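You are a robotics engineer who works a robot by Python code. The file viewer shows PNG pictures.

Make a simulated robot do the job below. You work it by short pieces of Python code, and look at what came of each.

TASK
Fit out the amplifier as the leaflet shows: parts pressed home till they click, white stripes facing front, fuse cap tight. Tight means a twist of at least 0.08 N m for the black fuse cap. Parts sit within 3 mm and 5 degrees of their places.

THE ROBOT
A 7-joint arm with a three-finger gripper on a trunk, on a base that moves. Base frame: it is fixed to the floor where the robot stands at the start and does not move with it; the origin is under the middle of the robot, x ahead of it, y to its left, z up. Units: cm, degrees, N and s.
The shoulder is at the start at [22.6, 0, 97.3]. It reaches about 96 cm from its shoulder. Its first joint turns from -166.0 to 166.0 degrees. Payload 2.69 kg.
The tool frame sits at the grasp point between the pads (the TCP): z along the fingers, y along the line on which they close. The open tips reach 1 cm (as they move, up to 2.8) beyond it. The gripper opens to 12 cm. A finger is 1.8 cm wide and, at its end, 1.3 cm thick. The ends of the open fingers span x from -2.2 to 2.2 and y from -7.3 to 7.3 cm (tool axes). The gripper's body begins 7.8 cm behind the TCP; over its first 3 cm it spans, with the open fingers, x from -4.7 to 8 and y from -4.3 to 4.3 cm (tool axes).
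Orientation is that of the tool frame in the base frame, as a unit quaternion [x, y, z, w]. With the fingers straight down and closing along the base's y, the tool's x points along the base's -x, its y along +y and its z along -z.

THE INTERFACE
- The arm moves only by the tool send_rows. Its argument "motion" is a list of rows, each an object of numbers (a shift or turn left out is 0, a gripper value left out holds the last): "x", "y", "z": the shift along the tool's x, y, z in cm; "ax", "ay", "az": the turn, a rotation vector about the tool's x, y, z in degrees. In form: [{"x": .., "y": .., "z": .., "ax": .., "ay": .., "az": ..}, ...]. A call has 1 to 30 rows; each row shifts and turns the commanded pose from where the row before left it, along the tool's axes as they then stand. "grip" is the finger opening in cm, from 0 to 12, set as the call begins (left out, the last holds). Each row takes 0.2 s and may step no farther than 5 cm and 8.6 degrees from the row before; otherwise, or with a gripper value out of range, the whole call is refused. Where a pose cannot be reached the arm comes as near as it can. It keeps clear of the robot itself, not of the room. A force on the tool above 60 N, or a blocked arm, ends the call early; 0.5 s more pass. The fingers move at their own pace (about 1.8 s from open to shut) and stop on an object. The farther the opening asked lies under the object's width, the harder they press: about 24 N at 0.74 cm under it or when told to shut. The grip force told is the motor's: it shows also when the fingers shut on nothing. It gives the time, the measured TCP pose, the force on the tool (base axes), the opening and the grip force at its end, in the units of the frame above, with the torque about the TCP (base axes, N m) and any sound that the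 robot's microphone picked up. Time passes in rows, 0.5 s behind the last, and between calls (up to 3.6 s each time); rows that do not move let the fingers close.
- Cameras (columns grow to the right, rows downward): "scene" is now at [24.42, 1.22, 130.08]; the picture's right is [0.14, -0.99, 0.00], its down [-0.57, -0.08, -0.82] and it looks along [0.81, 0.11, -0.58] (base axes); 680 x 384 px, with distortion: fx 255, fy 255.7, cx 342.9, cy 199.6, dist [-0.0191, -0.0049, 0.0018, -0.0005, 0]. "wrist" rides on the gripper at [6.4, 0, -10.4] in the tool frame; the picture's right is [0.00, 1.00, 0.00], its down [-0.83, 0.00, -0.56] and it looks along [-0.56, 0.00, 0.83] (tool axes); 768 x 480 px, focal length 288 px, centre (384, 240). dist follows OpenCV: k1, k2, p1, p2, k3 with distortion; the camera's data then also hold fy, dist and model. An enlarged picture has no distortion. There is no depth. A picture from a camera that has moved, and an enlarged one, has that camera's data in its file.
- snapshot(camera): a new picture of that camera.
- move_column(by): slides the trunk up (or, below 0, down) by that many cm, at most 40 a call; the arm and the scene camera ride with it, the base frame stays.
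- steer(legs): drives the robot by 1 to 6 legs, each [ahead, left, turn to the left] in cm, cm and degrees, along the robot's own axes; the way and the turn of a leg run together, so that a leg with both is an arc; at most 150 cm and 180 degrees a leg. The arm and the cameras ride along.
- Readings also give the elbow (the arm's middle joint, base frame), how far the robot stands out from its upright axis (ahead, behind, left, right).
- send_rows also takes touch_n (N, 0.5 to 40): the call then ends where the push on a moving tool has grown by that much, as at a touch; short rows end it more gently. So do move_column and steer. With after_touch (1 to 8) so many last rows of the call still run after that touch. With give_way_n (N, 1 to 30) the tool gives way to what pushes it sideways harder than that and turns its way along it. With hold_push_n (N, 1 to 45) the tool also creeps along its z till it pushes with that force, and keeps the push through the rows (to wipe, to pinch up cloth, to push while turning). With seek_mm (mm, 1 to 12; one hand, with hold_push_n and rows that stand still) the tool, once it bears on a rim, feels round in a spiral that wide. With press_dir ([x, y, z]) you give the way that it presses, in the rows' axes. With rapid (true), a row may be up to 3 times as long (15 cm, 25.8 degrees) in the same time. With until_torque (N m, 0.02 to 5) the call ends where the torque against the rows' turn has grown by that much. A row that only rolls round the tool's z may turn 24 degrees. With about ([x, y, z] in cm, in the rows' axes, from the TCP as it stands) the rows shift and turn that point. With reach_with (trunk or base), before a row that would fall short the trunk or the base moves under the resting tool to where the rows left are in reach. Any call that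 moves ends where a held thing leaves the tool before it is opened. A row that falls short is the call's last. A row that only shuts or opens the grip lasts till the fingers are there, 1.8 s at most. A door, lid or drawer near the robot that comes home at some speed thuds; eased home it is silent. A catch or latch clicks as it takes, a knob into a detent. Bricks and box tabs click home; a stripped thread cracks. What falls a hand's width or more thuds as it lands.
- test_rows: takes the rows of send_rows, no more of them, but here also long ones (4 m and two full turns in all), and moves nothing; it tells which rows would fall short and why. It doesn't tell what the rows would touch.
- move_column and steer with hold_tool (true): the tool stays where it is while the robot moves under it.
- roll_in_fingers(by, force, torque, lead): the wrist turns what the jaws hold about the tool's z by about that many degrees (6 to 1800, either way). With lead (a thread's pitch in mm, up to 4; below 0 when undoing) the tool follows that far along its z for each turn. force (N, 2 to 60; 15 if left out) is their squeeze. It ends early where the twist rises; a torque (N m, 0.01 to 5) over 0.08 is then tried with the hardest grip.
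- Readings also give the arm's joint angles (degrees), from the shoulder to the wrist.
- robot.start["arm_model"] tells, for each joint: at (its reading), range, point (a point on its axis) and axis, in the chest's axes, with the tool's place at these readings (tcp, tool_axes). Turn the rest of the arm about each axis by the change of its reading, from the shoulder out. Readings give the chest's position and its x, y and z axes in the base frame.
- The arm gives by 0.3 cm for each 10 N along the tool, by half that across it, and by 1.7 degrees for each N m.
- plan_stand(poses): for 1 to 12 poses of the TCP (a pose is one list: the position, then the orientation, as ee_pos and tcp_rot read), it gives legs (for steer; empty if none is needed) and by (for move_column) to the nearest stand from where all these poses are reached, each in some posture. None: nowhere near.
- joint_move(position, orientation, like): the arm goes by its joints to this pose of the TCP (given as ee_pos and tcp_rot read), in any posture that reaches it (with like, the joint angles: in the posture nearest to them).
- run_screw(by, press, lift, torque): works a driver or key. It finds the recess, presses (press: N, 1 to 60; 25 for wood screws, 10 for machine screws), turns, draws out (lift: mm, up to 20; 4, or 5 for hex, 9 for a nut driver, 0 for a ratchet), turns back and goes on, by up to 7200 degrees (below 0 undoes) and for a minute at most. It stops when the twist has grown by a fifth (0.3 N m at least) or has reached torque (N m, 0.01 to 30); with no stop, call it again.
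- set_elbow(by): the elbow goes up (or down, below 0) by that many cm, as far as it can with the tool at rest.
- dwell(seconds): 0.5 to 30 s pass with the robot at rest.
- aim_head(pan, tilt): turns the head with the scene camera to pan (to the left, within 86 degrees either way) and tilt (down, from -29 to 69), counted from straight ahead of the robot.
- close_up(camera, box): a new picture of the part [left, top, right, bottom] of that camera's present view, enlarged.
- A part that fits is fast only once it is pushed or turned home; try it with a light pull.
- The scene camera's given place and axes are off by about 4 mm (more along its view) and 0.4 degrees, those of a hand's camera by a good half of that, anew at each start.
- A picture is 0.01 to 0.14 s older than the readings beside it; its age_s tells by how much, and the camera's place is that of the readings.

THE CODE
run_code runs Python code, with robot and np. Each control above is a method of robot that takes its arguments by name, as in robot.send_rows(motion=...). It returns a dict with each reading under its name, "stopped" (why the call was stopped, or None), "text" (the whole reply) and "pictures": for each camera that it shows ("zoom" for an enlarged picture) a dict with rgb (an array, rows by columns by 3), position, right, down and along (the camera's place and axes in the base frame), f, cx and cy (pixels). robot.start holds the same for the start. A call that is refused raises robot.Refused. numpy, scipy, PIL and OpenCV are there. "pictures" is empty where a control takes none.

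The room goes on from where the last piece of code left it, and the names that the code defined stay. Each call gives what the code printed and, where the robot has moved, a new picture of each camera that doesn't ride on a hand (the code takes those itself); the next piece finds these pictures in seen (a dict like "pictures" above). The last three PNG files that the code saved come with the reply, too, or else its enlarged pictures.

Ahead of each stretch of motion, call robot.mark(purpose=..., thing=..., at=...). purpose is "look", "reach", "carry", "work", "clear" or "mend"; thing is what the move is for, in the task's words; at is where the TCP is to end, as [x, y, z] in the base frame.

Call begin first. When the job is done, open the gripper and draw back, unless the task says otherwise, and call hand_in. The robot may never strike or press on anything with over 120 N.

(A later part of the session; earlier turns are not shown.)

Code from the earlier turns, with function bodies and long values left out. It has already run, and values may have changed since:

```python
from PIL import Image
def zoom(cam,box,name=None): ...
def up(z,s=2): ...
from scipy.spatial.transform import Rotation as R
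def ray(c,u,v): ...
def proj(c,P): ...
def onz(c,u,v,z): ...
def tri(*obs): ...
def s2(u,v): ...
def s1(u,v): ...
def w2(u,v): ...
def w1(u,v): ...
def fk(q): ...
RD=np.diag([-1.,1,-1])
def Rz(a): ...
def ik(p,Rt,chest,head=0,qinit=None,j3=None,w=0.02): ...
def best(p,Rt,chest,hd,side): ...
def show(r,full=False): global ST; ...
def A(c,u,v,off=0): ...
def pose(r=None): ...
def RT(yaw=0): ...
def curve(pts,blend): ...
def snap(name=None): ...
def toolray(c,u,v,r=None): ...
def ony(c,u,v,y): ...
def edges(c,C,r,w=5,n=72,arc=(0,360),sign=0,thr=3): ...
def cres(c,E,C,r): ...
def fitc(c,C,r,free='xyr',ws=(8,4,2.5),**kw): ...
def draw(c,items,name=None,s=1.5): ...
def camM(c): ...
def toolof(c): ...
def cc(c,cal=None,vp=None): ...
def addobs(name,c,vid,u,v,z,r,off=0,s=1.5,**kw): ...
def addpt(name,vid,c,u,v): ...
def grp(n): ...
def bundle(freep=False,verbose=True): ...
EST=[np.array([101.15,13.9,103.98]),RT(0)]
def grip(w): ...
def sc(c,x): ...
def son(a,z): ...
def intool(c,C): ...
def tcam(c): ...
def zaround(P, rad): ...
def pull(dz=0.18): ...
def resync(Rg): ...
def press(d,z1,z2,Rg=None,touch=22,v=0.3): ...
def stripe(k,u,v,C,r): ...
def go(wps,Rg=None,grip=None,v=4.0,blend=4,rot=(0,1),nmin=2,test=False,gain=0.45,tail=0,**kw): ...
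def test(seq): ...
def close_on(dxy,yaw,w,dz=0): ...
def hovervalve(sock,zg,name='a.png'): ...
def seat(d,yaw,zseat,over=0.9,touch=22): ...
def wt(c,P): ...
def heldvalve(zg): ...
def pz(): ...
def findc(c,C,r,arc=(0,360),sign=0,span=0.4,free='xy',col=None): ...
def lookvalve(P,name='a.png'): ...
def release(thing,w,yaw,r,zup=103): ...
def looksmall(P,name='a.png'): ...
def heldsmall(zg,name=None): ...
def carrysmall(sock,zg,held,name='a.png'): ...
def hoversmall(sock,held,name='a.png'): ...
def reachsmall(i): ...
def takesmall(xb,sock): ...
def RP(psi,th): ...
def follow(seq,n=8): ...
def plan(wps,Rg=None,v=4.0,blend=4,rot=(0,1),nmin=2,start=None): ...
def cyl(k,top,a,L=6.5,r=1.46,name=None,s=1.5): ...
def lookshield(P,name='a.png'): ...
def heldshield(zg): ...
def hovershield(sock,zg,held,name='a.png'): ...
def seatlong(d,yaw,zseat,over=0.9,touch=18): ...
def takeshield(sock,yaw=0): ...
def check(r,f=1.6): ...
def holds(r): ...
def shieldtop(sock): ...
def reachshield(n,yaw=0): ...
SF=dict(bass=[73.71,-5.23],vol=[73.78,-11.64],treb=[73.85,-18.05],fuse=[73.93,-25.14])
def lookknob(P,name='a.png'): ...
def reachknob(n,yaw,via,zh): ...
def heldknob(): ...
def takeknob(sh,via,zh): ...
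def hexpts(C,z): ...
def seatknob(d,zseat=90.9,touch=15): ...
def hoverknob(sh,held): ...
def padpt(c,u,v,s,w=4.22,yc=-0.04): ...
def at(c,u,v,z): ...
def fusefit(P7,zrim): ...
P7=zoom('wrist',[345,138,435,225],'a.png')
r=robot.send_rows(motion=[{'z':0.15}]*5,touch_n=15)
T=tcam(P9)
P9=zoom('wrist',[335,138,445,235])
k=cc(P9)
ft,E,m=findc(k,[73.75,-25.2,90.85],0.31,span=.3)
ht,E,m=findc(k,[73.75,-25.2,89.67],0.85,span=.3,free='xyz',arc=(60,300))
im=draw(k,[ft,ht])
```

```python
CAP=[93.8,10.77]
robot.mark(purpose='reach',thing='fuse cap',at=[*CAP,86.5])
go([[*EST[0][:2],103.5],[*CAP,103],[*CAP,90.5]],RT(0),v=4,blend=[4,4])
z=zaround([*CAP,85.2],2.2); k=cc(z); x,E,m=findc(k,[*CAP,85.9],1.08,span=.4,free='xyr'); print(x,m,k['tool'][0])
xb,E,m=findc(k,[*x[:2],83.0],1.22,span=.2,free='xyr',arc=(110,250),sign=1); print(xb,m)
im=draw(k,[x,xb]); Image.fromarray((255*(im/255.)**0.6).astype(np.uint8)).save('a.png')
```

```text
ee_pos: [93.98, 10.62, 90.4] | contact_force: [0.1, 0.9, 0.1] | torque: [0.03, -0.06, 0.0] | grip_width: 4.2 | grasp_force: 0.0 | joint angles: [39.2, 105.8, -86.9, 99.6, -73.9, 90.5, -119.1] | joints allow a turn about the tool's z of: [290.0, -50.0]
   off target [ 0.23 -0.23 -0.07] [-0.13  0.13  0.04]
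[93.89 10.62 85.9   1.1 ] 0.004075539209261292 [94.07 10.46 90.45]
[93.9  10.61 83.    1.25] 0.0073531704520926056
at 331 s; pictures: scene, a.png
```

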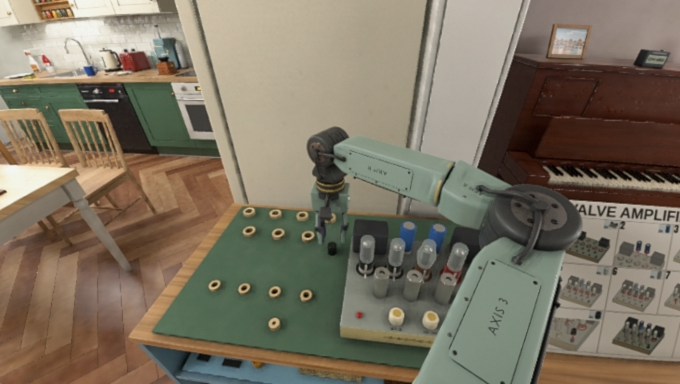

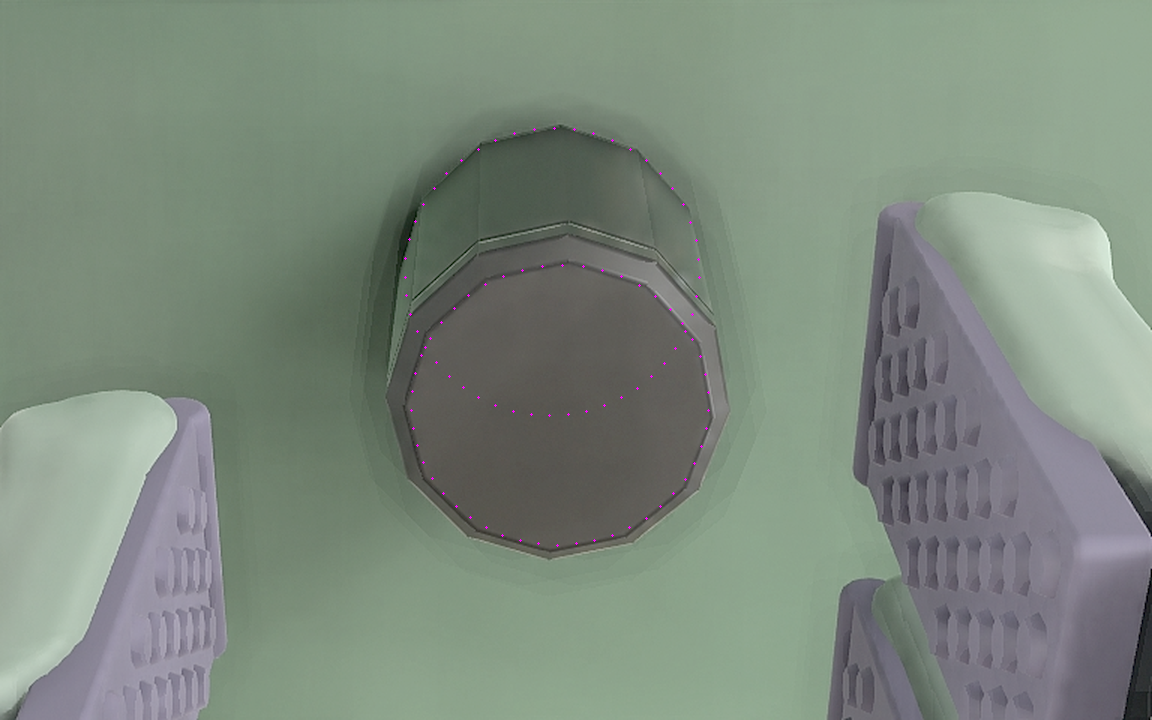

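```python
tg=EST[0][:2]+[-0.13,0.2]
go([[*tg,89.5],[*tg,86.5]],RT(0),v=1.2,blend=0.5)
def capT(name='a.png',foot=True):
    G=zoom('wrist',[320,140,448,250]); T=tcam(G); p=cc(G)['tool'][0]
    x,E,m=findc(T,[-0.05,-0.04,-0.6],1.1,span=.3,free='xyz'); xb,E,m2=findc(T,[*x[:2],x[2]-2.9],1.25,span=.15,arc=(115,245),sign=1); print('top',x,round(m,3),'foot',xb,round(m2,3),p)
    im=draw(T,[x,xb]); Image.fromarray((255*(im/255.)**0.6).astype(np.uint8)).save(name); return x,xb
x,xb=capT()
```

```text
ee_pos: [93.75, 10.77, 86.48] | contact_force: [1.0, 0.5, 0.4] | torque: [0.01, -0.03, -0.02] | grip_width: 4.2 | grasp_force: 0.1 | joint angles: [39.0, 104.1, -90.7, 101.3, -76.2, 86.8, -118.2] | joints allow a turn about the tool's z of: [290.0, -50.0]
   off target [ 0.01 -0.15 -0.02] [-0.15  0.26  0.05]
top [-0.07 -0.06 -0.53  1.1 ] 0.007 foot [-0.09  0.01 -3.43  1.25] 0.006 [93.82 10.66 86.48]
at 332 s; pictures: scene, a.png
```

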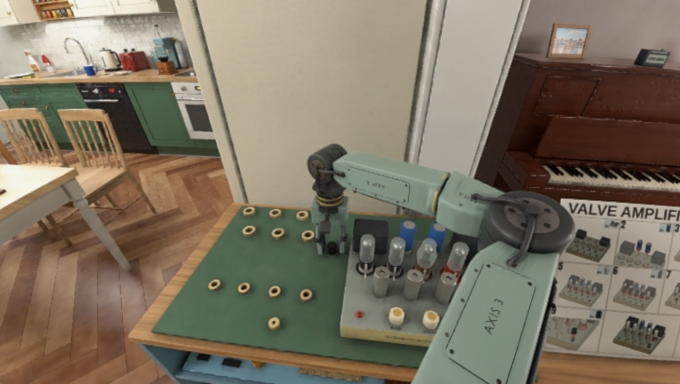

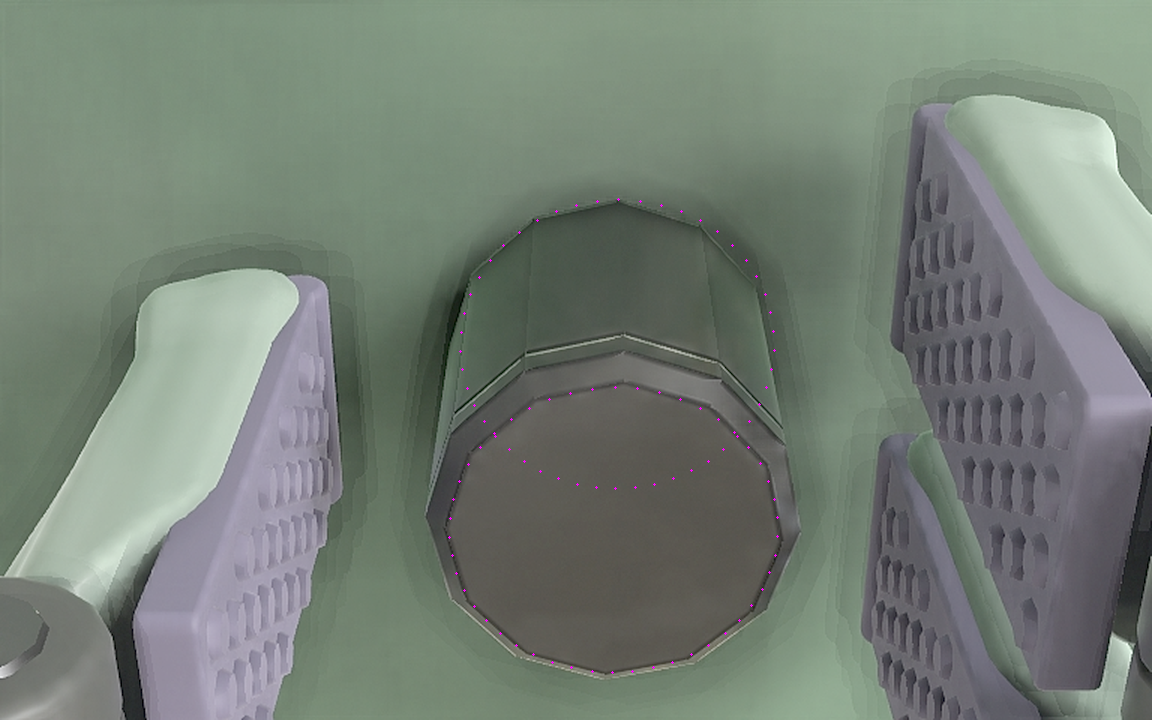

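```python
grip(1.4); assert 2.2<ST['grip_width']<2.7
x,xb=capT('b.png'); held=x[:2]
robot.mark(purpose='carry',thing='fuse cap',at=[*SF['fuse'],92])
hx=np.array([73.9,-25.14])-held
go([[*EST[0][:2],104.5],[*hx,104.5],[*hx,95.1]],RT(0),v=4,blend=[4,3])
def caphover():
    K=zoom('wrist',[324,130,452,250]); T=tcam(K); p=cc(K)['tool'][0]; zt=(p[2]+pose()[0][2])/2
    x,E,m=findc(T,[*held,-0.55],1.1,span=.15,free='xyz'); print('cap top',x,round(m,3))
    hf,E,m=findc(T,[*held,87.8-zt],0.85,span=.3,arc=(110,250),sign=1); print('holder foot',hf,round(m,3))
    ht,E,m=findc(T,[*hf[:2],89.67-zt],0.85,span=.12,arc=(135,225)); print('holder top',ht,round(m,3),'move',(hf[:2]+ht[:2])/2-x[:2])
    im=draw(T,[x,hf,ht,[*x[:2],x[2]-2.9,1.25]]); Image.fromarray((255*(im/255.)**0.6).astype(np.uint8)).save('a.png'); return x,(hf[:2]+ht[:2])/2-x[:2]
xc,d=caphover()
```

```text
ee_pos: [93.74, 10.76, 86.5] | contact_force: [0.1, 0.4, -0.9] | mean force: [0.02, 0.14, 0.16] | torque: [-0.04, 0.02, -0.04] | grip_width: 2.48 | grasp_force: 23.7 | joint angles: [39.0, 104.1, -90.7, 101.3, -76.2, 86.8, -118.2] | joints allow a turn about the tool's z of: [290.0, -50.0]
top [-0.04 -0.04 -0.54  1.1 ] 0.006 foot [-0.19 -0.06 -3.44  1.25] 0.005 [93.81 10.66 86.5 ]
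ee_pos: [73.87, -24.95, 94.91] | contact_force: [-0.2, 0.6, 0.7] | torque: [0.01, 0.0, -0.02] | grip_width: 2.48 | grasp_force: 23.7 | joint angles: [102.2, 98.5, -70.1, 121.4, -72.0, 102.2, -157.3] | joints allow a turn about the tool's z of: [90.0, -10.0]
   off target [-0.16  0.18 -0.17] [ 0.    0.01 -0.  ]
cap top [-0.06 -0.04 -0.5   1.1 ] 0.006
holder foot [ 0.05 -0.22 -7.13  0.85] 0.003
holder top [-0.01 -0.21 -5.26  0.85] 0.002 move [ 0.08 -0.17]
at 338 s; pictures: scene, b.png, a.png
```

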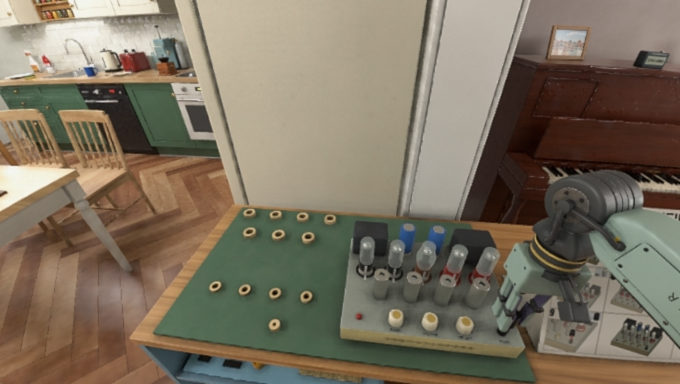

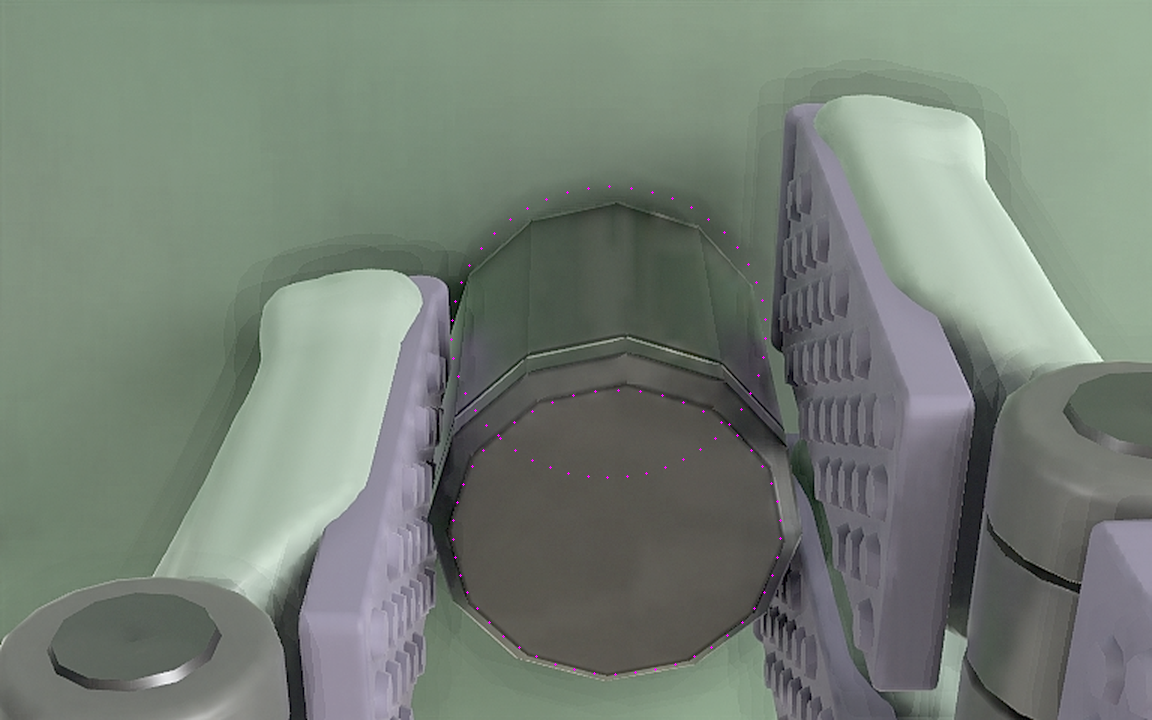

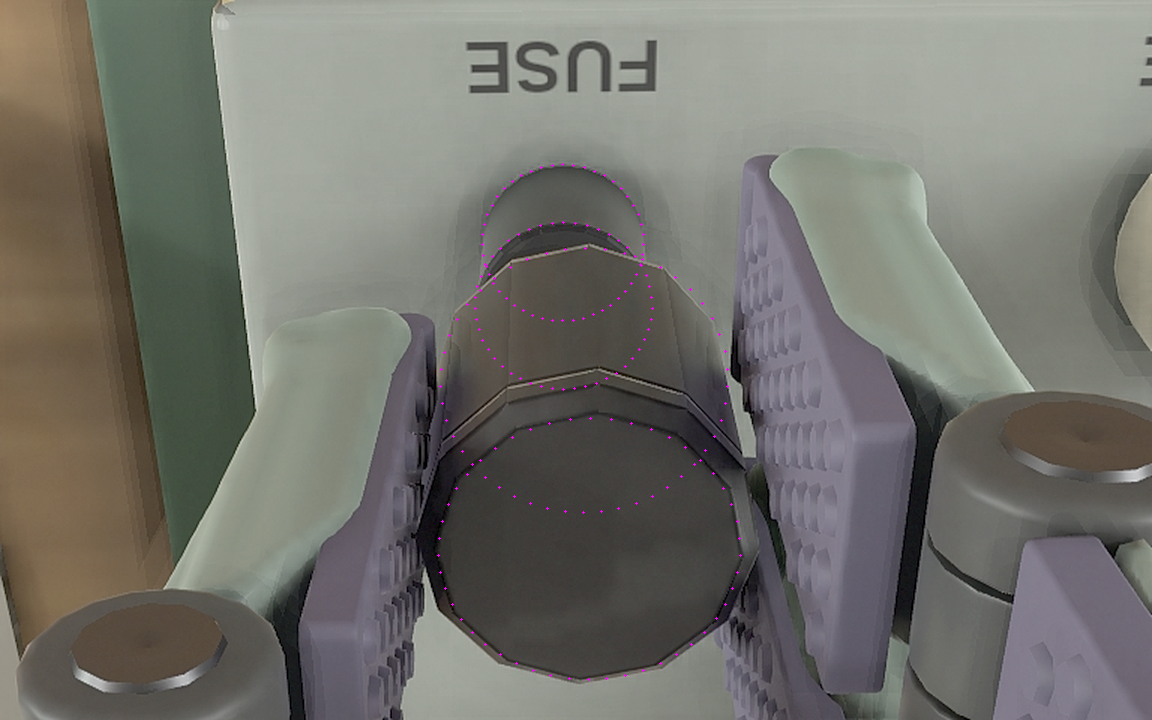

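```python
robot.mark(purpose='carry',thing='fuse cap',at=[*SF['fuse'],91.8])
tg=EST[0][:2]+[0.05,-0.17]; z0=EST[0][2]
rows=plan([[*tg,z0-0.3]],RT(0),v=0.5,nmin=1,start=tuple(EST))+[{'z':0.35}]*3+[{'z':0.2}]*13
r=robot.send_rows(motion=rows,touch_n=4); show(r); EST[:]=[pose(r)[0],RT(0)]
K=zoom('wrist',[324,130,452,250]); T=tcam(K); p=cc(K)['tool'][0]; zt=(p[2]+pose()[0][2])/2; print(p)
x,E,m=findc(T,[*held,-0.55],1.1,span=.15,free='xyz'); print('cap top',x,round(m,3))
Image.fromarray((255*(K['rgb']/255.)**0.6).astype(np.uint8)).save('a.png'); S9=zoom('scene',[470,290,540,350],'b.png')
```

```text
ee_pos: [73.93, -25.13, 92.66] | contact_force: [-0.4, 0.6, -0.2] | torque: [0.09, 0.02, 0.03] | grip_width: 2.48 | grasp_force: 24.1 | joint angles: [102.8, 97.6, -72.7, 122.5, -73.9, 100.2, -157.7] | joints allow a turn about the tool's z of: [110.0, -10.0] | stopped in row 11: the force on the tool changed by as much as was asked; the commanded pose now lies on the row's line, as far along as the tool got
[ 73.85 -25.03  92.83]
cap top [-0.07 -0.04 -0.49  1.1 ] 0.007
at 341 s; pictures: scene, a.png, b.png
```

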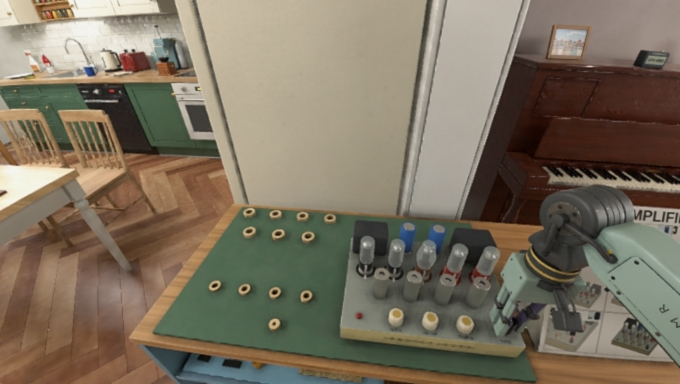

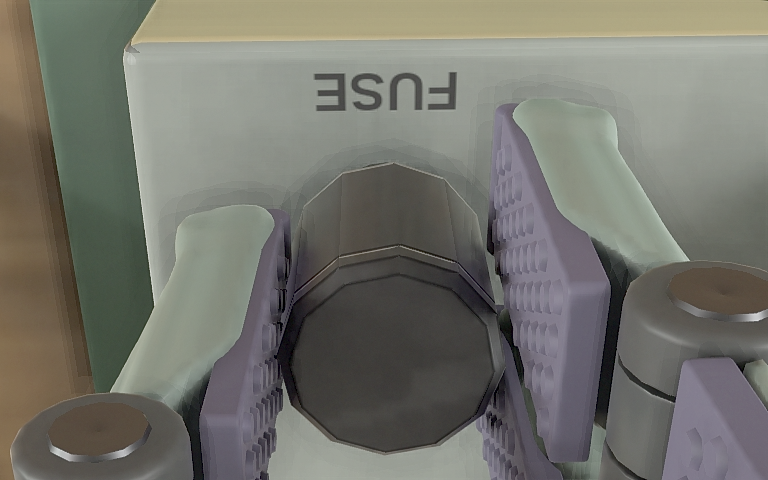

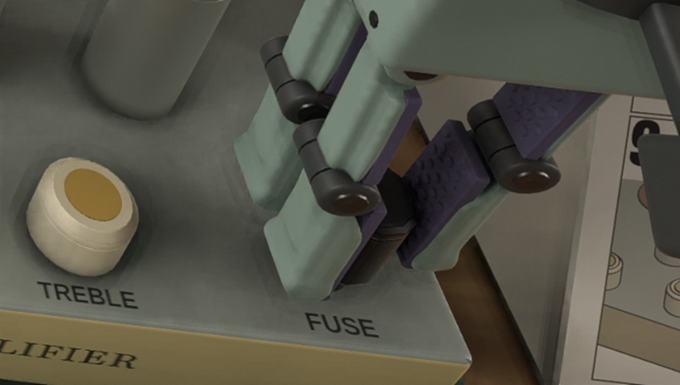

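```python
h=np.array([onz(T,u/1.5,v/1.5,-7.13) for u,v in [(467,42),(658,42),(470,93),(657,92)]])
for z in (-4.85,-4.95,-5.05):
    n=np.array([onz(T,u,v,z) for u,v in [(315,73),(457,73),(317,110),(456,109)]]); print(z,(n-h).mean(0),'width',h[1,1]-h[0,1],n[1,1]-n[0,1],'holder in hand frame',np.array([0.02,-0.215])+(n-h).mean(0)[:2])
print(robot.test_rows(motion=[{'az':20}]*16)['text'])
```

```text
-4.85 [-0.    0.14  2.28] width 1.8836272747506517 1.8667999944053288 holder in hand frame [ 0.02 -0.08]
-4.95 [0.03 0.14 2.18] width 1.8836272747506517 1.8790413068247258 holder in hand frame [ 0.05 -0.08]
-5.05 [0.06 0.14 2.08] width 1.8836272747506517 1.8912826192441226 holder in hand frame [ 0.08 -0.07]
every row is in reach
at 341 s; pictures: scene
```

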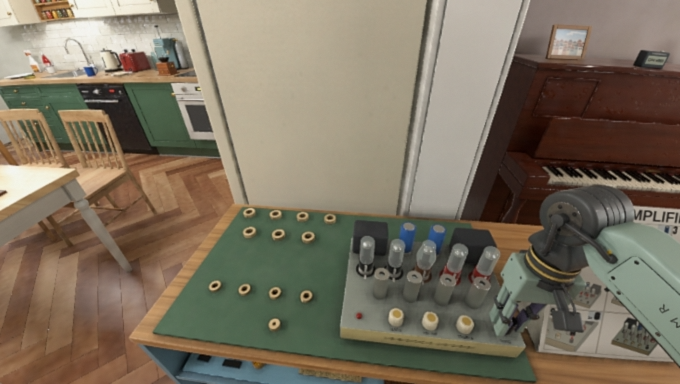

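```python
robot.mark(purpose='work',thing='fuse cap',at=[*SF['fuse'],92.3])
rows=[{'x':-0.07,'y':-0.03},{'az':5}]+[{'az':12}]*14
r=robot.send_rows(motion=rows,hold_push_n=4,until_torque=0.06); show(r,True)
def yawof(r=None): 
    Rm=pose(r)[1]@RD.T; return np.degrees(np.arctan2(Rm[1,0],Rm[0,0]))
print(yawof())
K=zoom('wrist',[300,120,470,260]); Image.fromarray((255*(K['rgb']/255.)**0.6).astype(np.uint8)).save('a.png'); print(cc(K)['tool'][0])
print(findc(tcam(K),[*held,-0.55],1.1,span=.15,free='xyz')[0::2])
```

```text
time_s: 344.7
ee_pos: [73.91, -25.01, 92.58]
tcp_rot: [0.998, 0.06, 0.003, 0.002]
contact_force: [2.4, 1.8, 4.1]
torque: [-0.19, -0.12, 0.0]
grip_width: 2.48
grasp_force: 23.9
joint angles: [106.5, 113.5, -80.8, 122.6, -65.5, 84.5, 9.9]
elbow: [38.44, -32.36, 117.96]
joints allow a turn about the tool's z of: [0.0, -190.0]
trunk travel left (down, up): [-60.8, 0.5]
robot x, y, heading: [21.67, -0.2, -0.4]
stands out: [60.8, 30.6, 30.6, 39.7]
chest position: [34.46, -0.0, 103.12]
chest axes: [[1.0, -0.0015, 0.0001], [0.0015, 1.0, -0.0004], [-0.0001, 0.0004, 1.0]]
head pan, tilt: [7.9, 35.2]
-173.11829304862988
[ 73.92 -24.93  92.75]
(array([-0.09, -0.05, -0.47,  1.1 ]), 0.007139463288437176)
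at 345 s; pictures: scene, a.png
```

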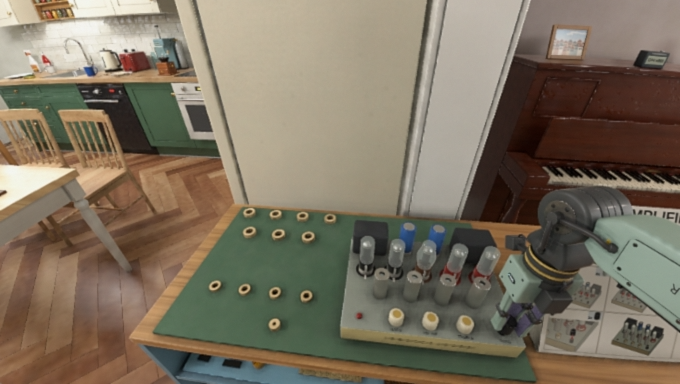

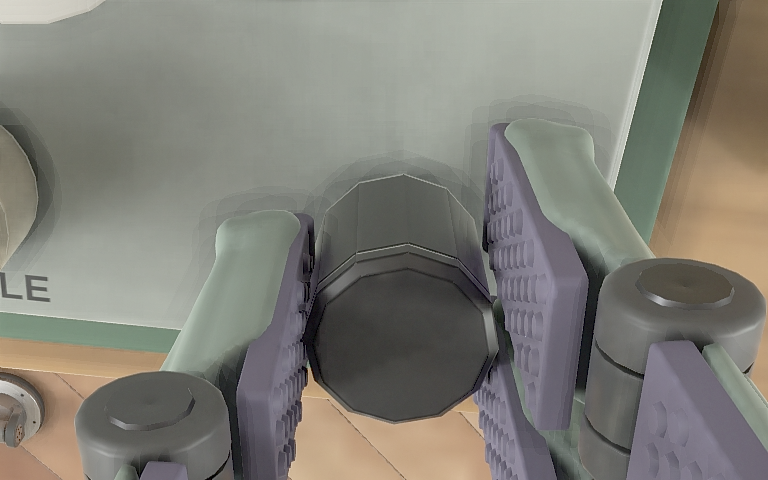

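```python
rows=[{'az':8}]*18
t=robot.test_rows(motion=rows)['text']; print(t)
if 'every row' in t:
    r=robot.send_rows(motion=rows,hold_push_n=3,until_torque=0.06); show(r,True); print(yawof())
    K=zoom('wrist',[300,120,470,260]); Image.fromarray((255*(K['rgb']/255.)**0.6).astype(np.uint8)).save('a.png'); print(cc(K)['tool'][0])
```

```text
every row is in reach
time_s: 348.7
ee_pos: [73.72, -25.2, 92.58]
tcp_rot: [-0.362, 0.932, 0.001, 0.0]
contact_force: [-3.3, -1.0, 2.4]
torque: [0.03, 0.05, 0.01]
grip_width: 2.48
grasp_force: 24.0
joint angles: [106.4, 112.3, -80.4, 122.4, -66.0, 85.8, 154.5]
elbow: [38.3, -32.62, 117.47]
joints allow a turn about the tool's z of: [0.0, -330.0]
trunk travel left (down, up): [-60.8, 0.5]
robot x, y, heading: [21.67, -0.21, -0.4]
stands out: [56.7, 30.6, 30.6, 40.0]
chest position: [34.44, -0.02, 103.15]
chest axes: [[1.0, -0.0016, 0.0004], [0.0016, 1.0, 0.0], [-0.0004, 0.0, 1.0]]
head pan, tilt: [7.9, 35.2]
42.453497836327614
[ 73.87 -25.21  92.54]
at 349 s; pictures: scene, a.png
```

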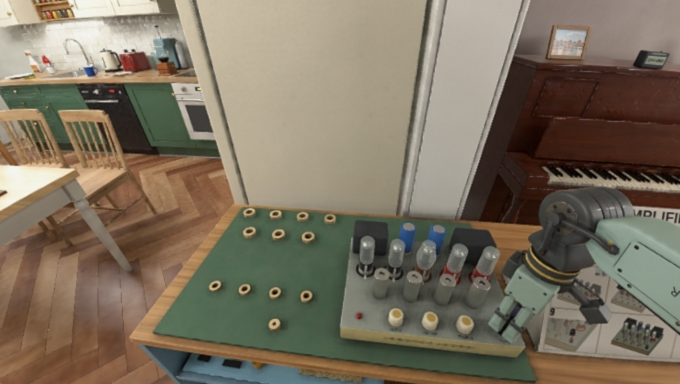

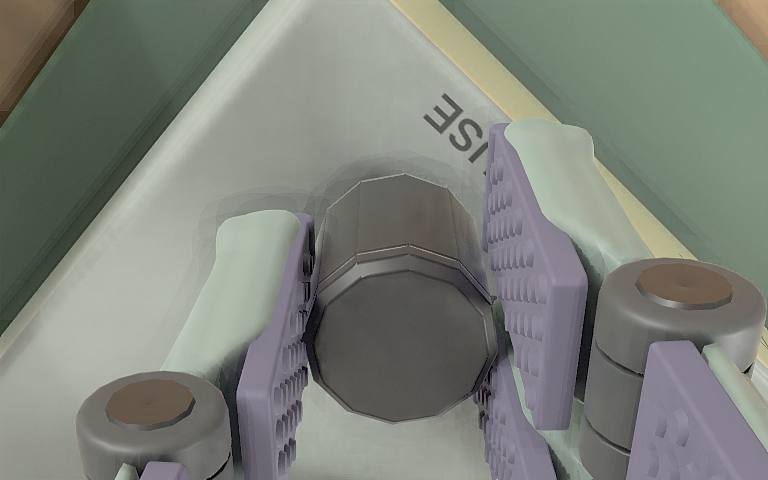

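```python
robot.mark(purpose='work',thing='fuse cap',at=[*SF['fuse'],92.4])
grip(3.9)
K=zoom('wrist',[300,120,470,260]); print(findc(tcam(K),[*held,-0.5],1.1,span=.25,free='xyz')[0::2],cc(K)['tool'][0])
rows=[{'az':-12}]+[{'az':-23}]*12+[{'az':-12}]
print(robot.test_rows(motion=rows)['text'])
r=robot.send_rows(motion=rows); show(r); print(yawof())
K=zoom('wrist',[300,120,470,260]); T=tcam(K); x,E,m=findc(T,[*held,-0.5],1.1,span=.3,free='xyz'); print(x,m,cc(K)['tool'][0],np.degrees(R.from_matrix(pose()[1]@RT(yawof()).T).as_rotvec()))
im=draw(T,[x]); Image.fromarray((255*(im/255.)**0.6).astype(np.uint8)).save('a.png')
```

```text
ee_pos: [73.86, -25.03, 92.58] | contact_force: [-0.3, -0.6, 0.8] | mean force: [-0.76, -0.43, 0.93] | torque: [-0.01, -0.01, 0.01] | grip_width: 3.88 | grasp_force: 0.0 | joint angles: [106.2, 112.3, -80.5, 122.4, -66.2, 85.7, 154.3] | joints allow a turn about the tool's z of: [0.0, -330.0]
(array([-0.15, -0.07, -0.41,  1.1 ]), 0.006999231490124602) [ 74.   -25.15  92.4 ]
every row is in reach
ee_pos: [73.82, -25.03, 92.6] | contact_force: [1.0, -0.3, -0.3] | torque: [0.01, 0.0, -0.01] | grip_width: 3.88 | grasp_force: 0.1 | joint angles: [103.8, 100.3, -74.7, 122.6, -72.8, 96.6, -141.6] | joints allow a turn about the tool's z of: [80.0, -30.0]
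-17.136165034948053
[-0.2  -0.02 -0.39  1.1 ] 0.0070975003197567554 [ 73.95 -25.29  92.4 ] [ 0.29 -0.39  0.  ]
at 353 s; pictures: scene, a.png
```

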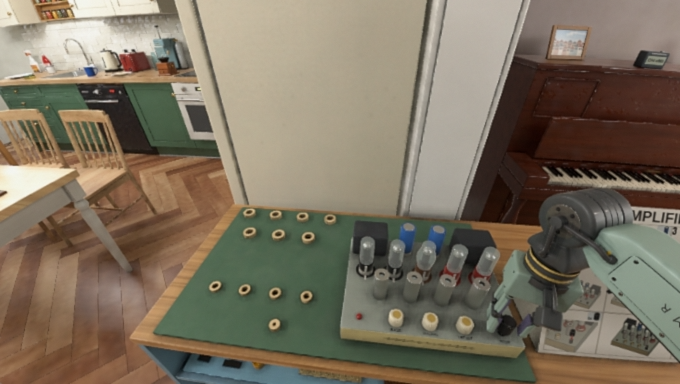

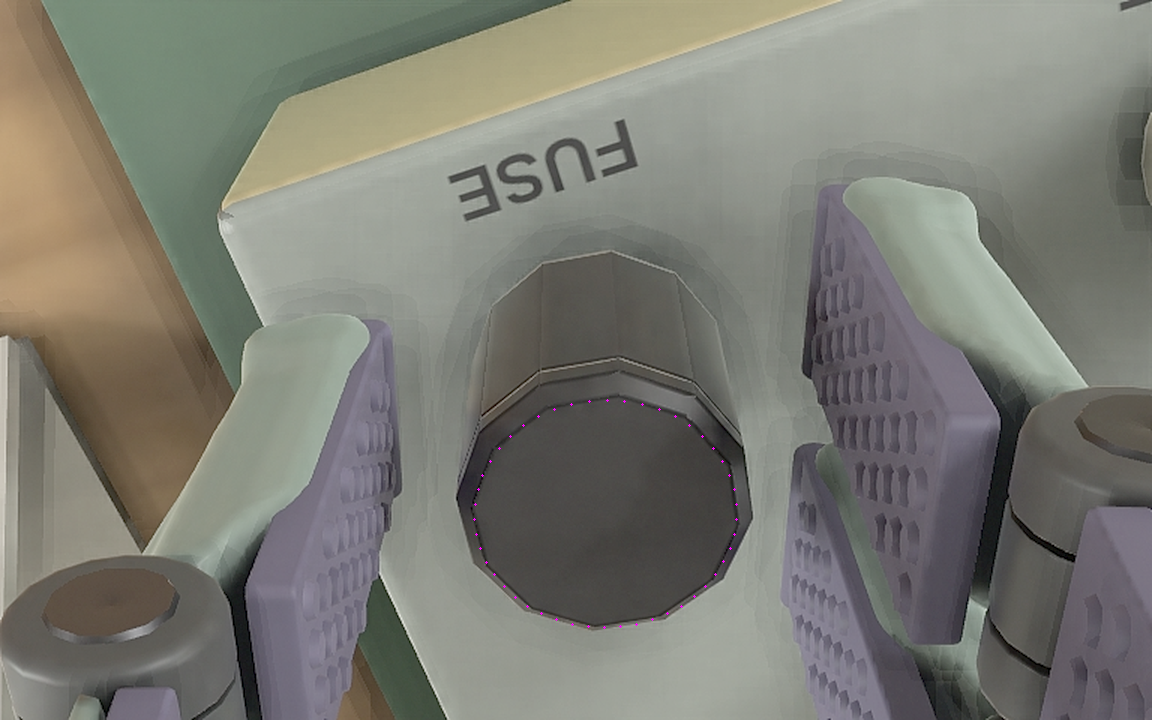

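```python
yw=yawof(); resync(RT(yw)); EST[1]=R.from_rotvec(np.radians([0.25,-0.33,0])).as_matrix()@RT(yw)
close_on([-0.13,0.02],yw,1.4)
rows=[{'az':4}]+[{'az':8}]*29
print(robot.test_rows(motion=rows)['text'])
r=robot.send_rows(motion=rows,hold_push_n=3,until_torque=0.06); show(r,True); print(yawof())
K=zoom('wrist',[300,120,470,260]); Image.fromarray((255*(K['rgb']/255.)**0.6).astype(np.uint8)).save('a.png'); print(cc(K)['tool'][0])
print(findc(tcam(K),[*held,-0.45],1.1,span=.2,free='xyz')[0::2])
```

```text
ee_pos: [73.7, -25.16, 92.55] | contact_force: [0.4, -0.6, 0.2] | mean force: [0.56, -0.47, -0.46] | torque: [-0.01, 0.0, 0.01] | grip_width: 2.48 | grasp_force: 24.2 | joint angles: [103.6, 100.6, -74.8, 122.9, -73.0, 96.9, -141.2] | joints allow a turn about the tool's z of: [80.0, -30.0]
   off target [-0.01  0.02 -0.02] [-0.23  0.08  0.11]
every row is in reach
time_s: 360.1
ee_pos: [73.93, -25.28, 92.33]
tcp_rot: [0.801, -0.598, 0.003, 0.001]
contact_force: [5.7, -1.6, 1.6]
torque: [0.08, -0.13, 0.0]
grip_width: 2.48
grasp_force: 24.3
joint angles: [106.3, 112.2, -80.3, 122.7, -66.5, 85.7, 90.9]
elbow: [38.68, -32.51, 117.05]
joints allow a turn about the tool's z of: [0.0, -270.0]
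trunk travel left (down, up): [-60.8, 0.5]
robot x, y, heading: [21.67, -0.21, -0.4]
stands out: [56.8, 30.6, 30.6, 40.0]
chest position: [34.48, 0.12, 103.04]
chest axes: [[1.0, -0.0015, -0.0003], [0.0015, 1.0, 0.0001], [0.0003, -0.0001, 1.0]]
head pan, tilt: [7.9, 35.2]
106.51206458348715
[ 73.91 -25.15  92.22]
(array([-0.05, -0.02, -0.46,  1.1 ]), 0.007278849841007018)
at 360 s; pictures: scene, a.png
```

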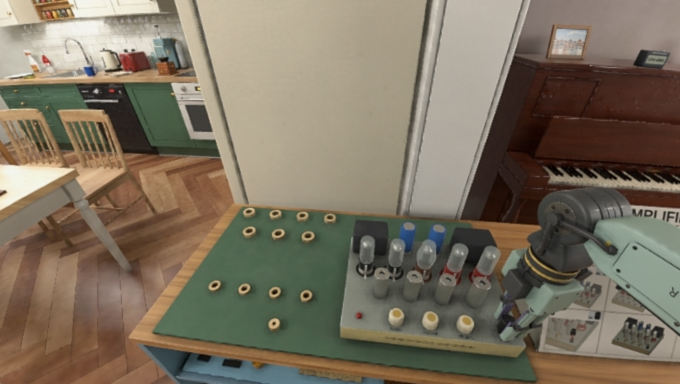

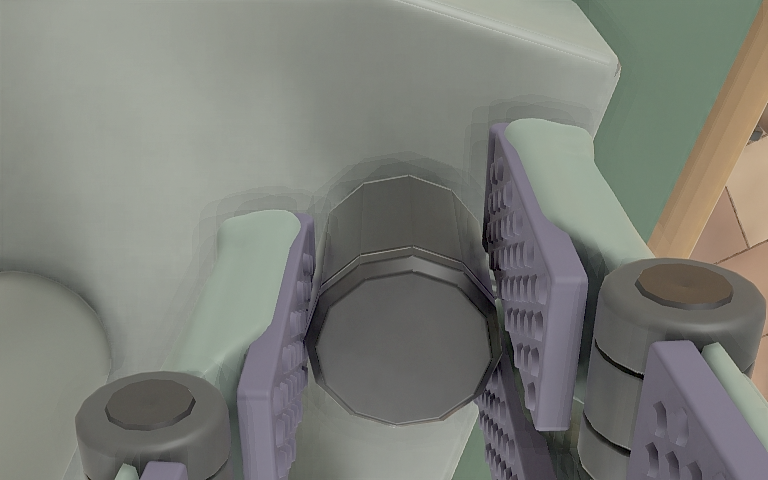

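```python
Rm=pose()[1]; e=Rm.T@np.array([0.06,-0.02,0])
rows=[{'x':float(e[0]),'y':float(e[1]),'az':4}]+[{'az':8}]*7+[{'az':4}]
r=robot.send_rows(motion=rows,hold_push_n=3,until_torque=0.06); show(r); print(yawof())
```

```text
ee_pos: [73.94, -25.19, 92.34] | contact_force: [0.5, -1.7, 3.2] | torque: [-0.05, -0.03, 0.01] | grip_width: 2.48 | grasp_force: 24.3 | joint angles: [106.2, 111.8, -80.5, 122.9, -67.0, 85.9, 154.8] | joints allow a turn about the tool's z of: [0.0, -330.0]
42.814916183917376
at 362 s; pictures: scene
```

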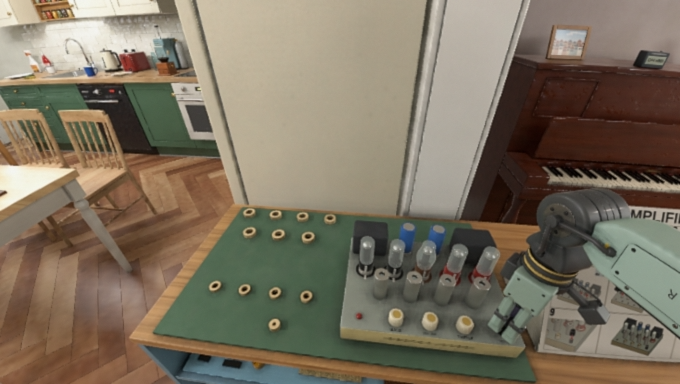

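```python
grip(3.9)
r=robot.send_rows(motion=[{'az':-12}]+[{'az':-23}]*12+[{'az':-12}]); show(r); print(yawof())
K=zoom('wrist',[300,120,470,260]); T=tcam(K); x,E,m=findc(T,[*held,-0.45],1.1,span=.3,free='xyz'); er=np.degrees(R.from_matrix(pose()[1]@RT(yawof()).T).as_rotvec()); print(x,m,cc(K)['tool'][0],er)
im=draw(T,[x]); Image.fromarray((255*(im/255.)**0.6).astype(np.uint8)).save('a.png'); S9=zoom('scene',[480,300,536,348],'b.png')
```

```text
ee_pos: [73.93, -25.2, 92.34] | contact_force: [0.3, 0.0, -0.4] | mean force: [-0.19, 0.14, 0.45] | torque: [0.03, 0.03, 0.02] | grip_width: 3.87 | grasp_force: 0.0 | joint angles: [106.3, 111.8, -80.5, 122.9, -67.0, 85.9, 154.9] | joints allow a turn about the tool's z of: [0.0, -330.0]
ee_pos: [73.85, -25.15, 92.22] | contact_force: [0.2, 0.2, 0.6] | torque: [-0.03, 0.0, 0.0] | grip_width: 3.87 | grasp_force: 0.1 | joint angles: [103.0, 97.5, -73.4, 122.8, -74.5, 99.5, -140.7] | joints allow a turn about the tool's z of: [110.0, -30.0]
-17.13534812414699
[-0.08  0.01 -0.29  1.1 ] 0.005907583781675885 [ 73.76 -25.14  92.17] [ 0.21 -0.15  0.  ]
at 366 s; pictures: scene, a.png, b.png
```

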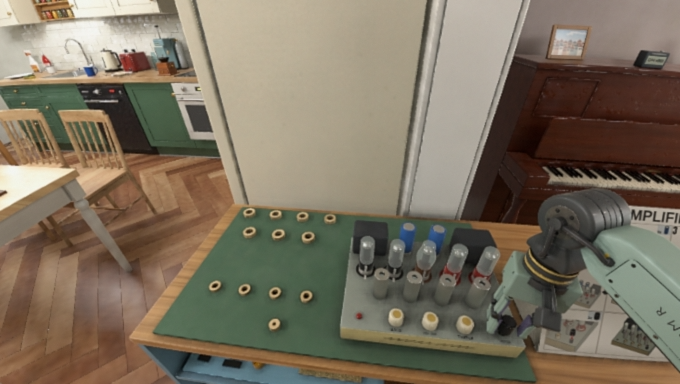

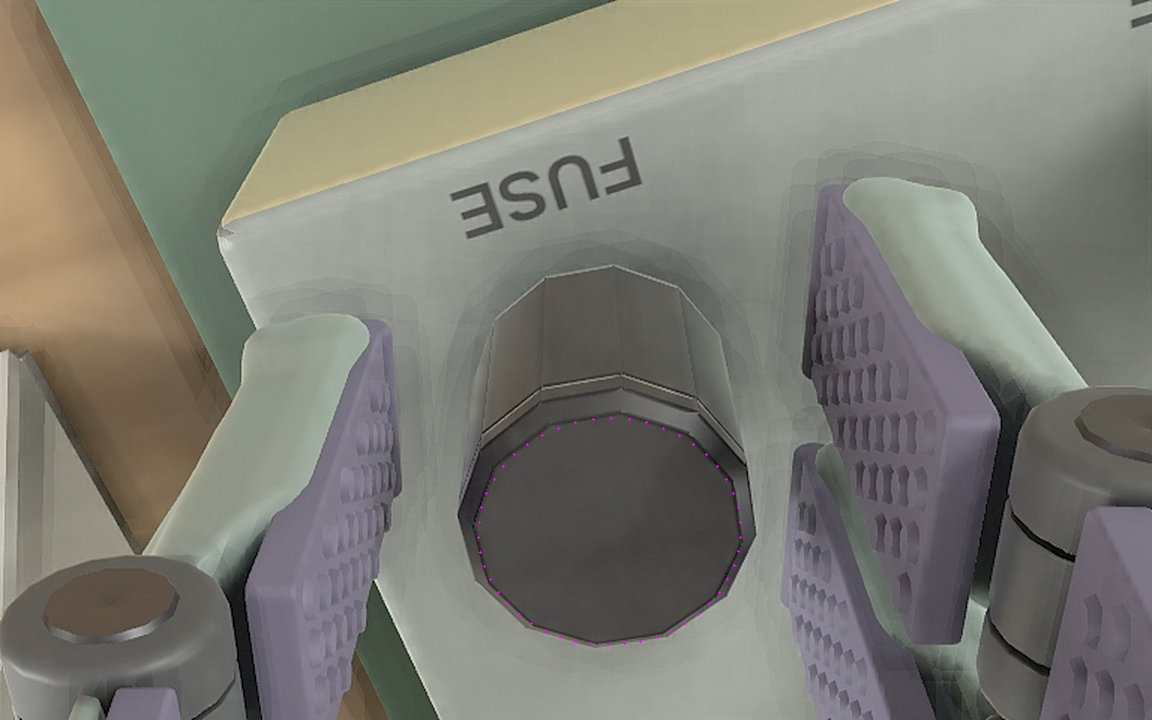

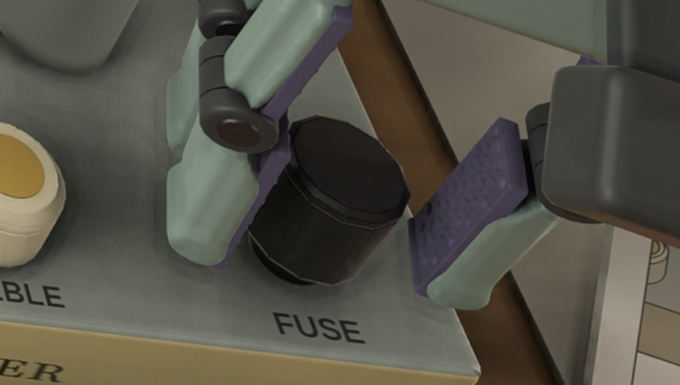

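```python
grip(1.4)
rows=[{'y':0.03,'az':4}]+[{'az':8}]*29
r=robot.send_rows(motion=rows,hold_push_n=3,until_torque=0.06); show(r,True); print(yawof())
K=zoom('wrist',[300,120,470,260]); Image.fromarray((255*(K['rgb']/255.)**0.6).astype(np.uint8)).save('a.png'); print(cc(K)['tool'][0])
print(findc(tcam(K),[*held,-0.35],1.1,span=.2,free='xyz')[0::2])
```

```text
ee_pos: [73.86, -25.15, 92.21] | contact_force: [0.3, 0.5, -0.1] | mean force: [0.07, 0.26, -0.05] | torque: [-0.12, 0.0, 0.01] | grip_width: 2.47 | grasp_force: 23.2 | joint angles: [102.9, 97.5, -73.5, 122.9, -74.5, 99.5, -140.6] | joints allow a turn about the tool's z of: [110.0, -30.0]
time_s: 373.8
ee_pos: [73.84, -25.06, 92.07]
tcp_rot: [0.802, -0.597, 0.002, -0.002]
contact_force: [2.7, 0.4, 3.3]
torque: [0.09, -0.24, 0.01]
grip_width: 2.43
grasp_force: 23.1
joint angles: [106.3, 112.1, -81.2, 122.9, -66.7, 84.8, 90.6]
elbow: [38.15, -32.57, 117.22]
joints allow a turn about the tool's z of: [0.0, -270.0]
trunk travel left (down, up): [-60.9, 0.4]
robot x, y, heading: [21.67, -0.21, -0.4]
stands out: [56.8, 30.6, 30.6, 40.0]
chest position: [34.47, 0.07, 103.28]
chest axes: [[1.0, -0.0015, 0.0001], [0.0015, 1.0, -0.0001], [-0.0001, 0.0001, 1.0]]
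head pan, tilt: [7.9, 35.2]
106.67268350210638
[ 73.81 -25.18  92.07]
(array([-0.06, -0.03, -0.38,  1.1 ]), 0.006368795225992763)
at 374 s; pictures: scene, a.png
```

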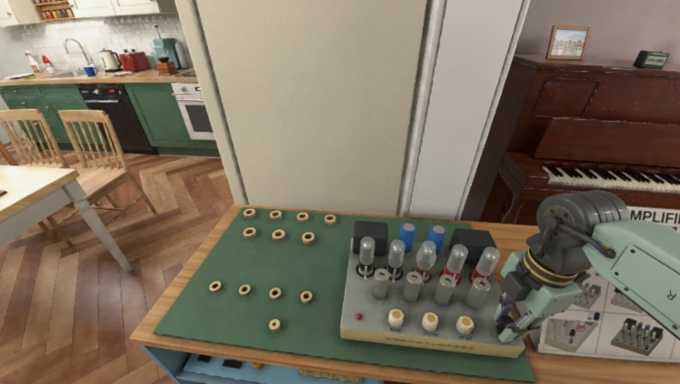

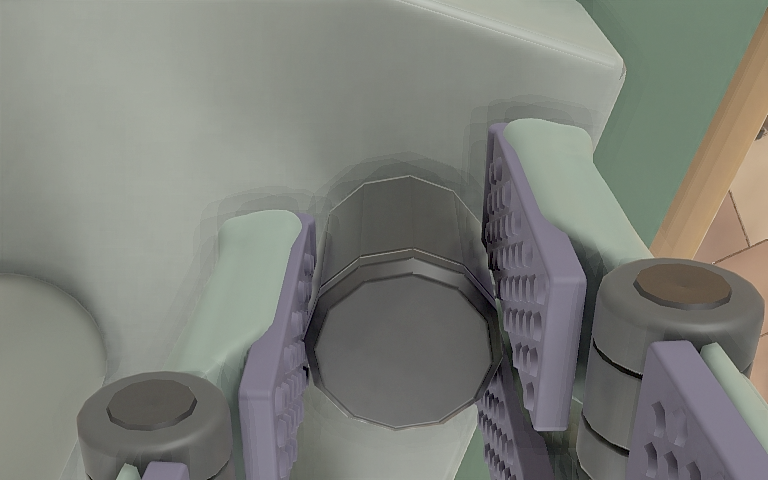

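```python
r=robot.send_rows(motion=[{'az':4}]+[{'az':8}]*7+[{'az':4}],hold_push_n=3,until_torque=0.06); show(r); print(yawof())
def capstate():
    K=zoom('wrist',[300,120,470,260]); T=tcam(K); x,E,m=findc(T,[*held,-0.35],1.1,span=.3,free='xyz'); er=np.degrees(R.from_matrix(pose()[1]@RT(yawof()).T).as_rotvec()); print('cap',x,round(m,3),'top z',round(x[2]+pz(),2),er)
    im=draw(T,[x]); Image.fromarray((255*(im/255.)**0.6).astype(np.uint8)).save('a.png'); return x
if not r['stopped']:
    grip(3.9)
    r=robot.send_rows(motion=[{'az':-12}]+[{'az':-23}]*12+[{'az':-12}]); show(r); print(yawof())
x=capstate(); S9=zoom('scene',[480,300,536,348],'b.png')
```

```text
ee_pos: [73.81, -25.14, 92.08] | contact_force: [1.7, -3.2, 3.4] | torque: [0.0, -0.21, 0.02] | grip_width: 2.43 | grasp_force: 23.0 | joint angles: [106.3, 112.6, -81.3, 123.1, -66.8, 84.7, 154.7] | joints allow a turn about the tool's z of: [0.0, -330.0]
42.707834306729886
ee_pos: [73.8, -25.14, 92.08] | contact_force: [0.0, -0.8, -0.3] | mean force: [0.2, 0.06, 0.13] | torque: [0.02, 0.01, 0.04] | grip_width: 3.89 | grasp_force: 0.1 | joint angles: [106.4, 112.7, -81.3, 123.1, -66.8, 84.6, 154.8] | joints allow a turn about the tool's z of: [0.0, -330.0]
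ee_pos: [73.9, -25.21, 92.09] | contact_force: [-0.4, -0.2, 0.7] | torque: [-0.04, 0.01, 0.0] | grip_width: 3.89 | grasp_force: 0.0 | joint angles: [103.3, 98.8, -74.4, 123.0, -74.0, 98.0, -141.1] | joints allow a turn about the tool's z of: [100.0, -30.0]
-17.021885171601078
cap [-0.13 -0.03 -0.19  1.1 ] 0.006 top z 91.82 [-0.02 -0.11  0.  ]
at 380 s; pictures: scene, a.png, b.png
```

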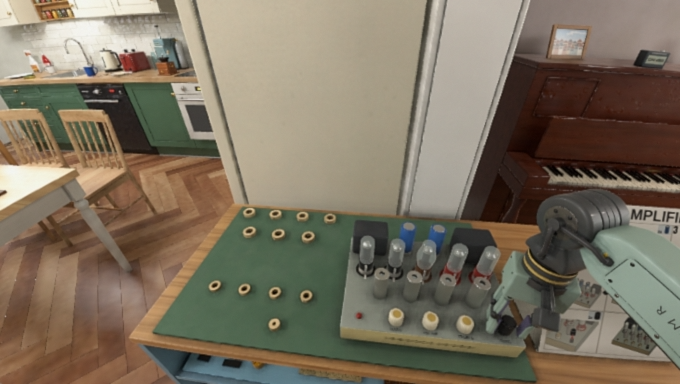

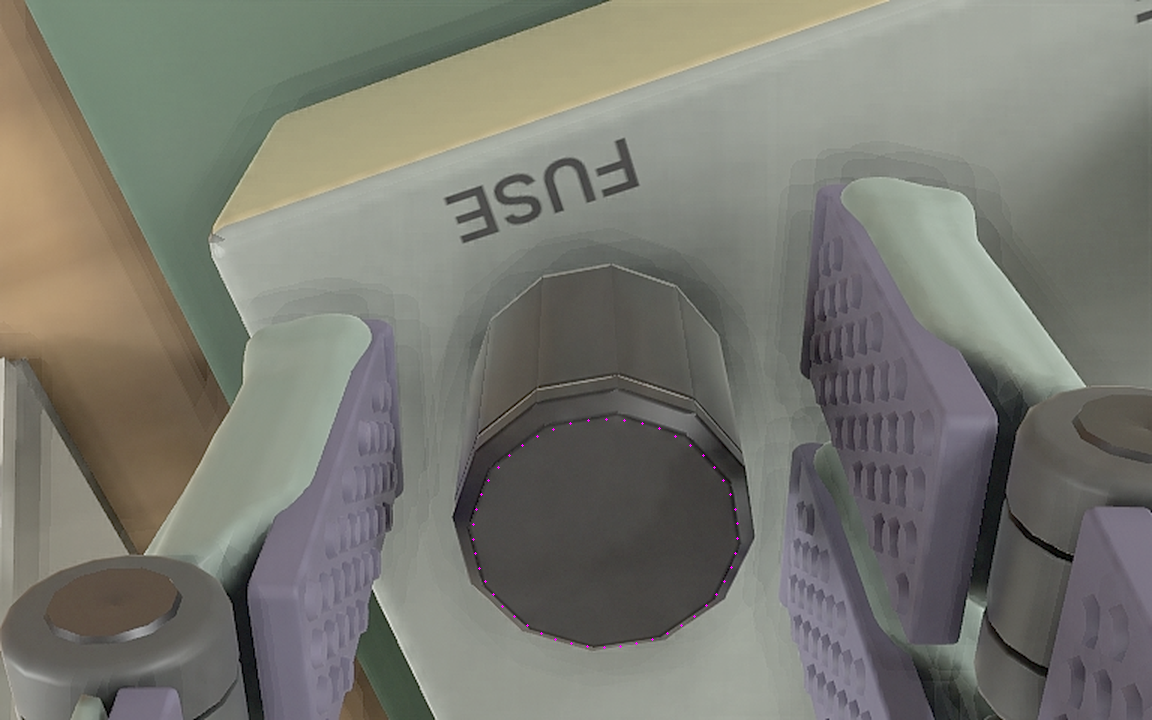

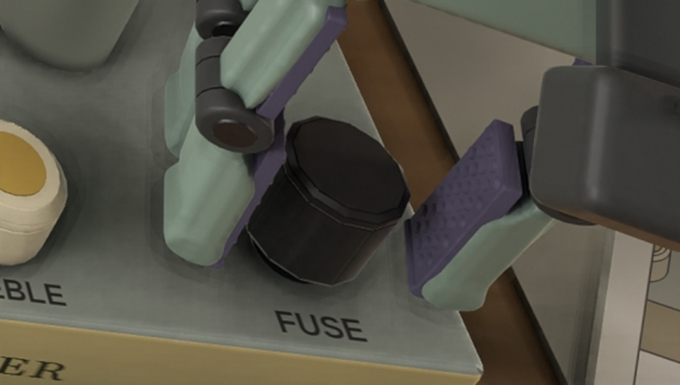

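```python
grip(1.4)
rows=[{'x':0.04,'az':4}]+[{'az':10}]*29
r=robot.send_rows(motion=rows,hold_push_n=3,until_torque=0.06); show(r,True); print(yawof())
x=capstate()
```

```text
ee_pos: [73.9, -25.19, 92.1] | contact_force: [0.1, 0.1, 0.0] | mean force: [-0.04, 0.08, 0.33] | torque: [0.05, -0.04, 0.01] | grip_width: 2.48 | grasp_force: 23.4 | joint angles: [103.3, 98.8, -74.4, 122.9, -74.0, 98.0, -140.7] | joints allow a turn about the tool's z of: [100.0, -30.0]
time_s: 384.8
ee_pos: [73.9, -25.02, 91.85]
tcp_rot: [0.99, 0.139, 0.001, 0.002]
contact_force: [1.5, -0.1, 0.0]
torque: [-0.08, -0.02, -0.1]
grip_width: 2.48
grasp_force: 24.0
joint angles: [106.4, 113.3, -81.7, 123.2, -66.4, 83.8, 1.1]
elbow: [38.58, -32.45, 117.79]
joints allow a turn about the tool's z of: [0.0, -180.0]
trunk travel left (down, up): [-60.9, 0.4]
robot x, y, heading: [21.67, -0.2, -0.4]
stands out: [60.7, 30.6, 30.6, 39.8]
chest position: [34.52, 0.07, 103.1]
chest axes: [[1.0, -0.0016, -0.0001], [0.0016, 1.0, 0.0], [0.0001, 0.0, 1.0]]
head pan, tilt: [7.9, 35.2]
stopped in row 17: the torque grew by the amount asked; the commanded pose is now the measured one
-164.01519905384998
cap [-0.12 -0.03 -0.19  1.1 ] 0.007 top z 91.67 [-0.21 -0.15 -0.  ]
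at 385 s; pictures: scene, a.png
```

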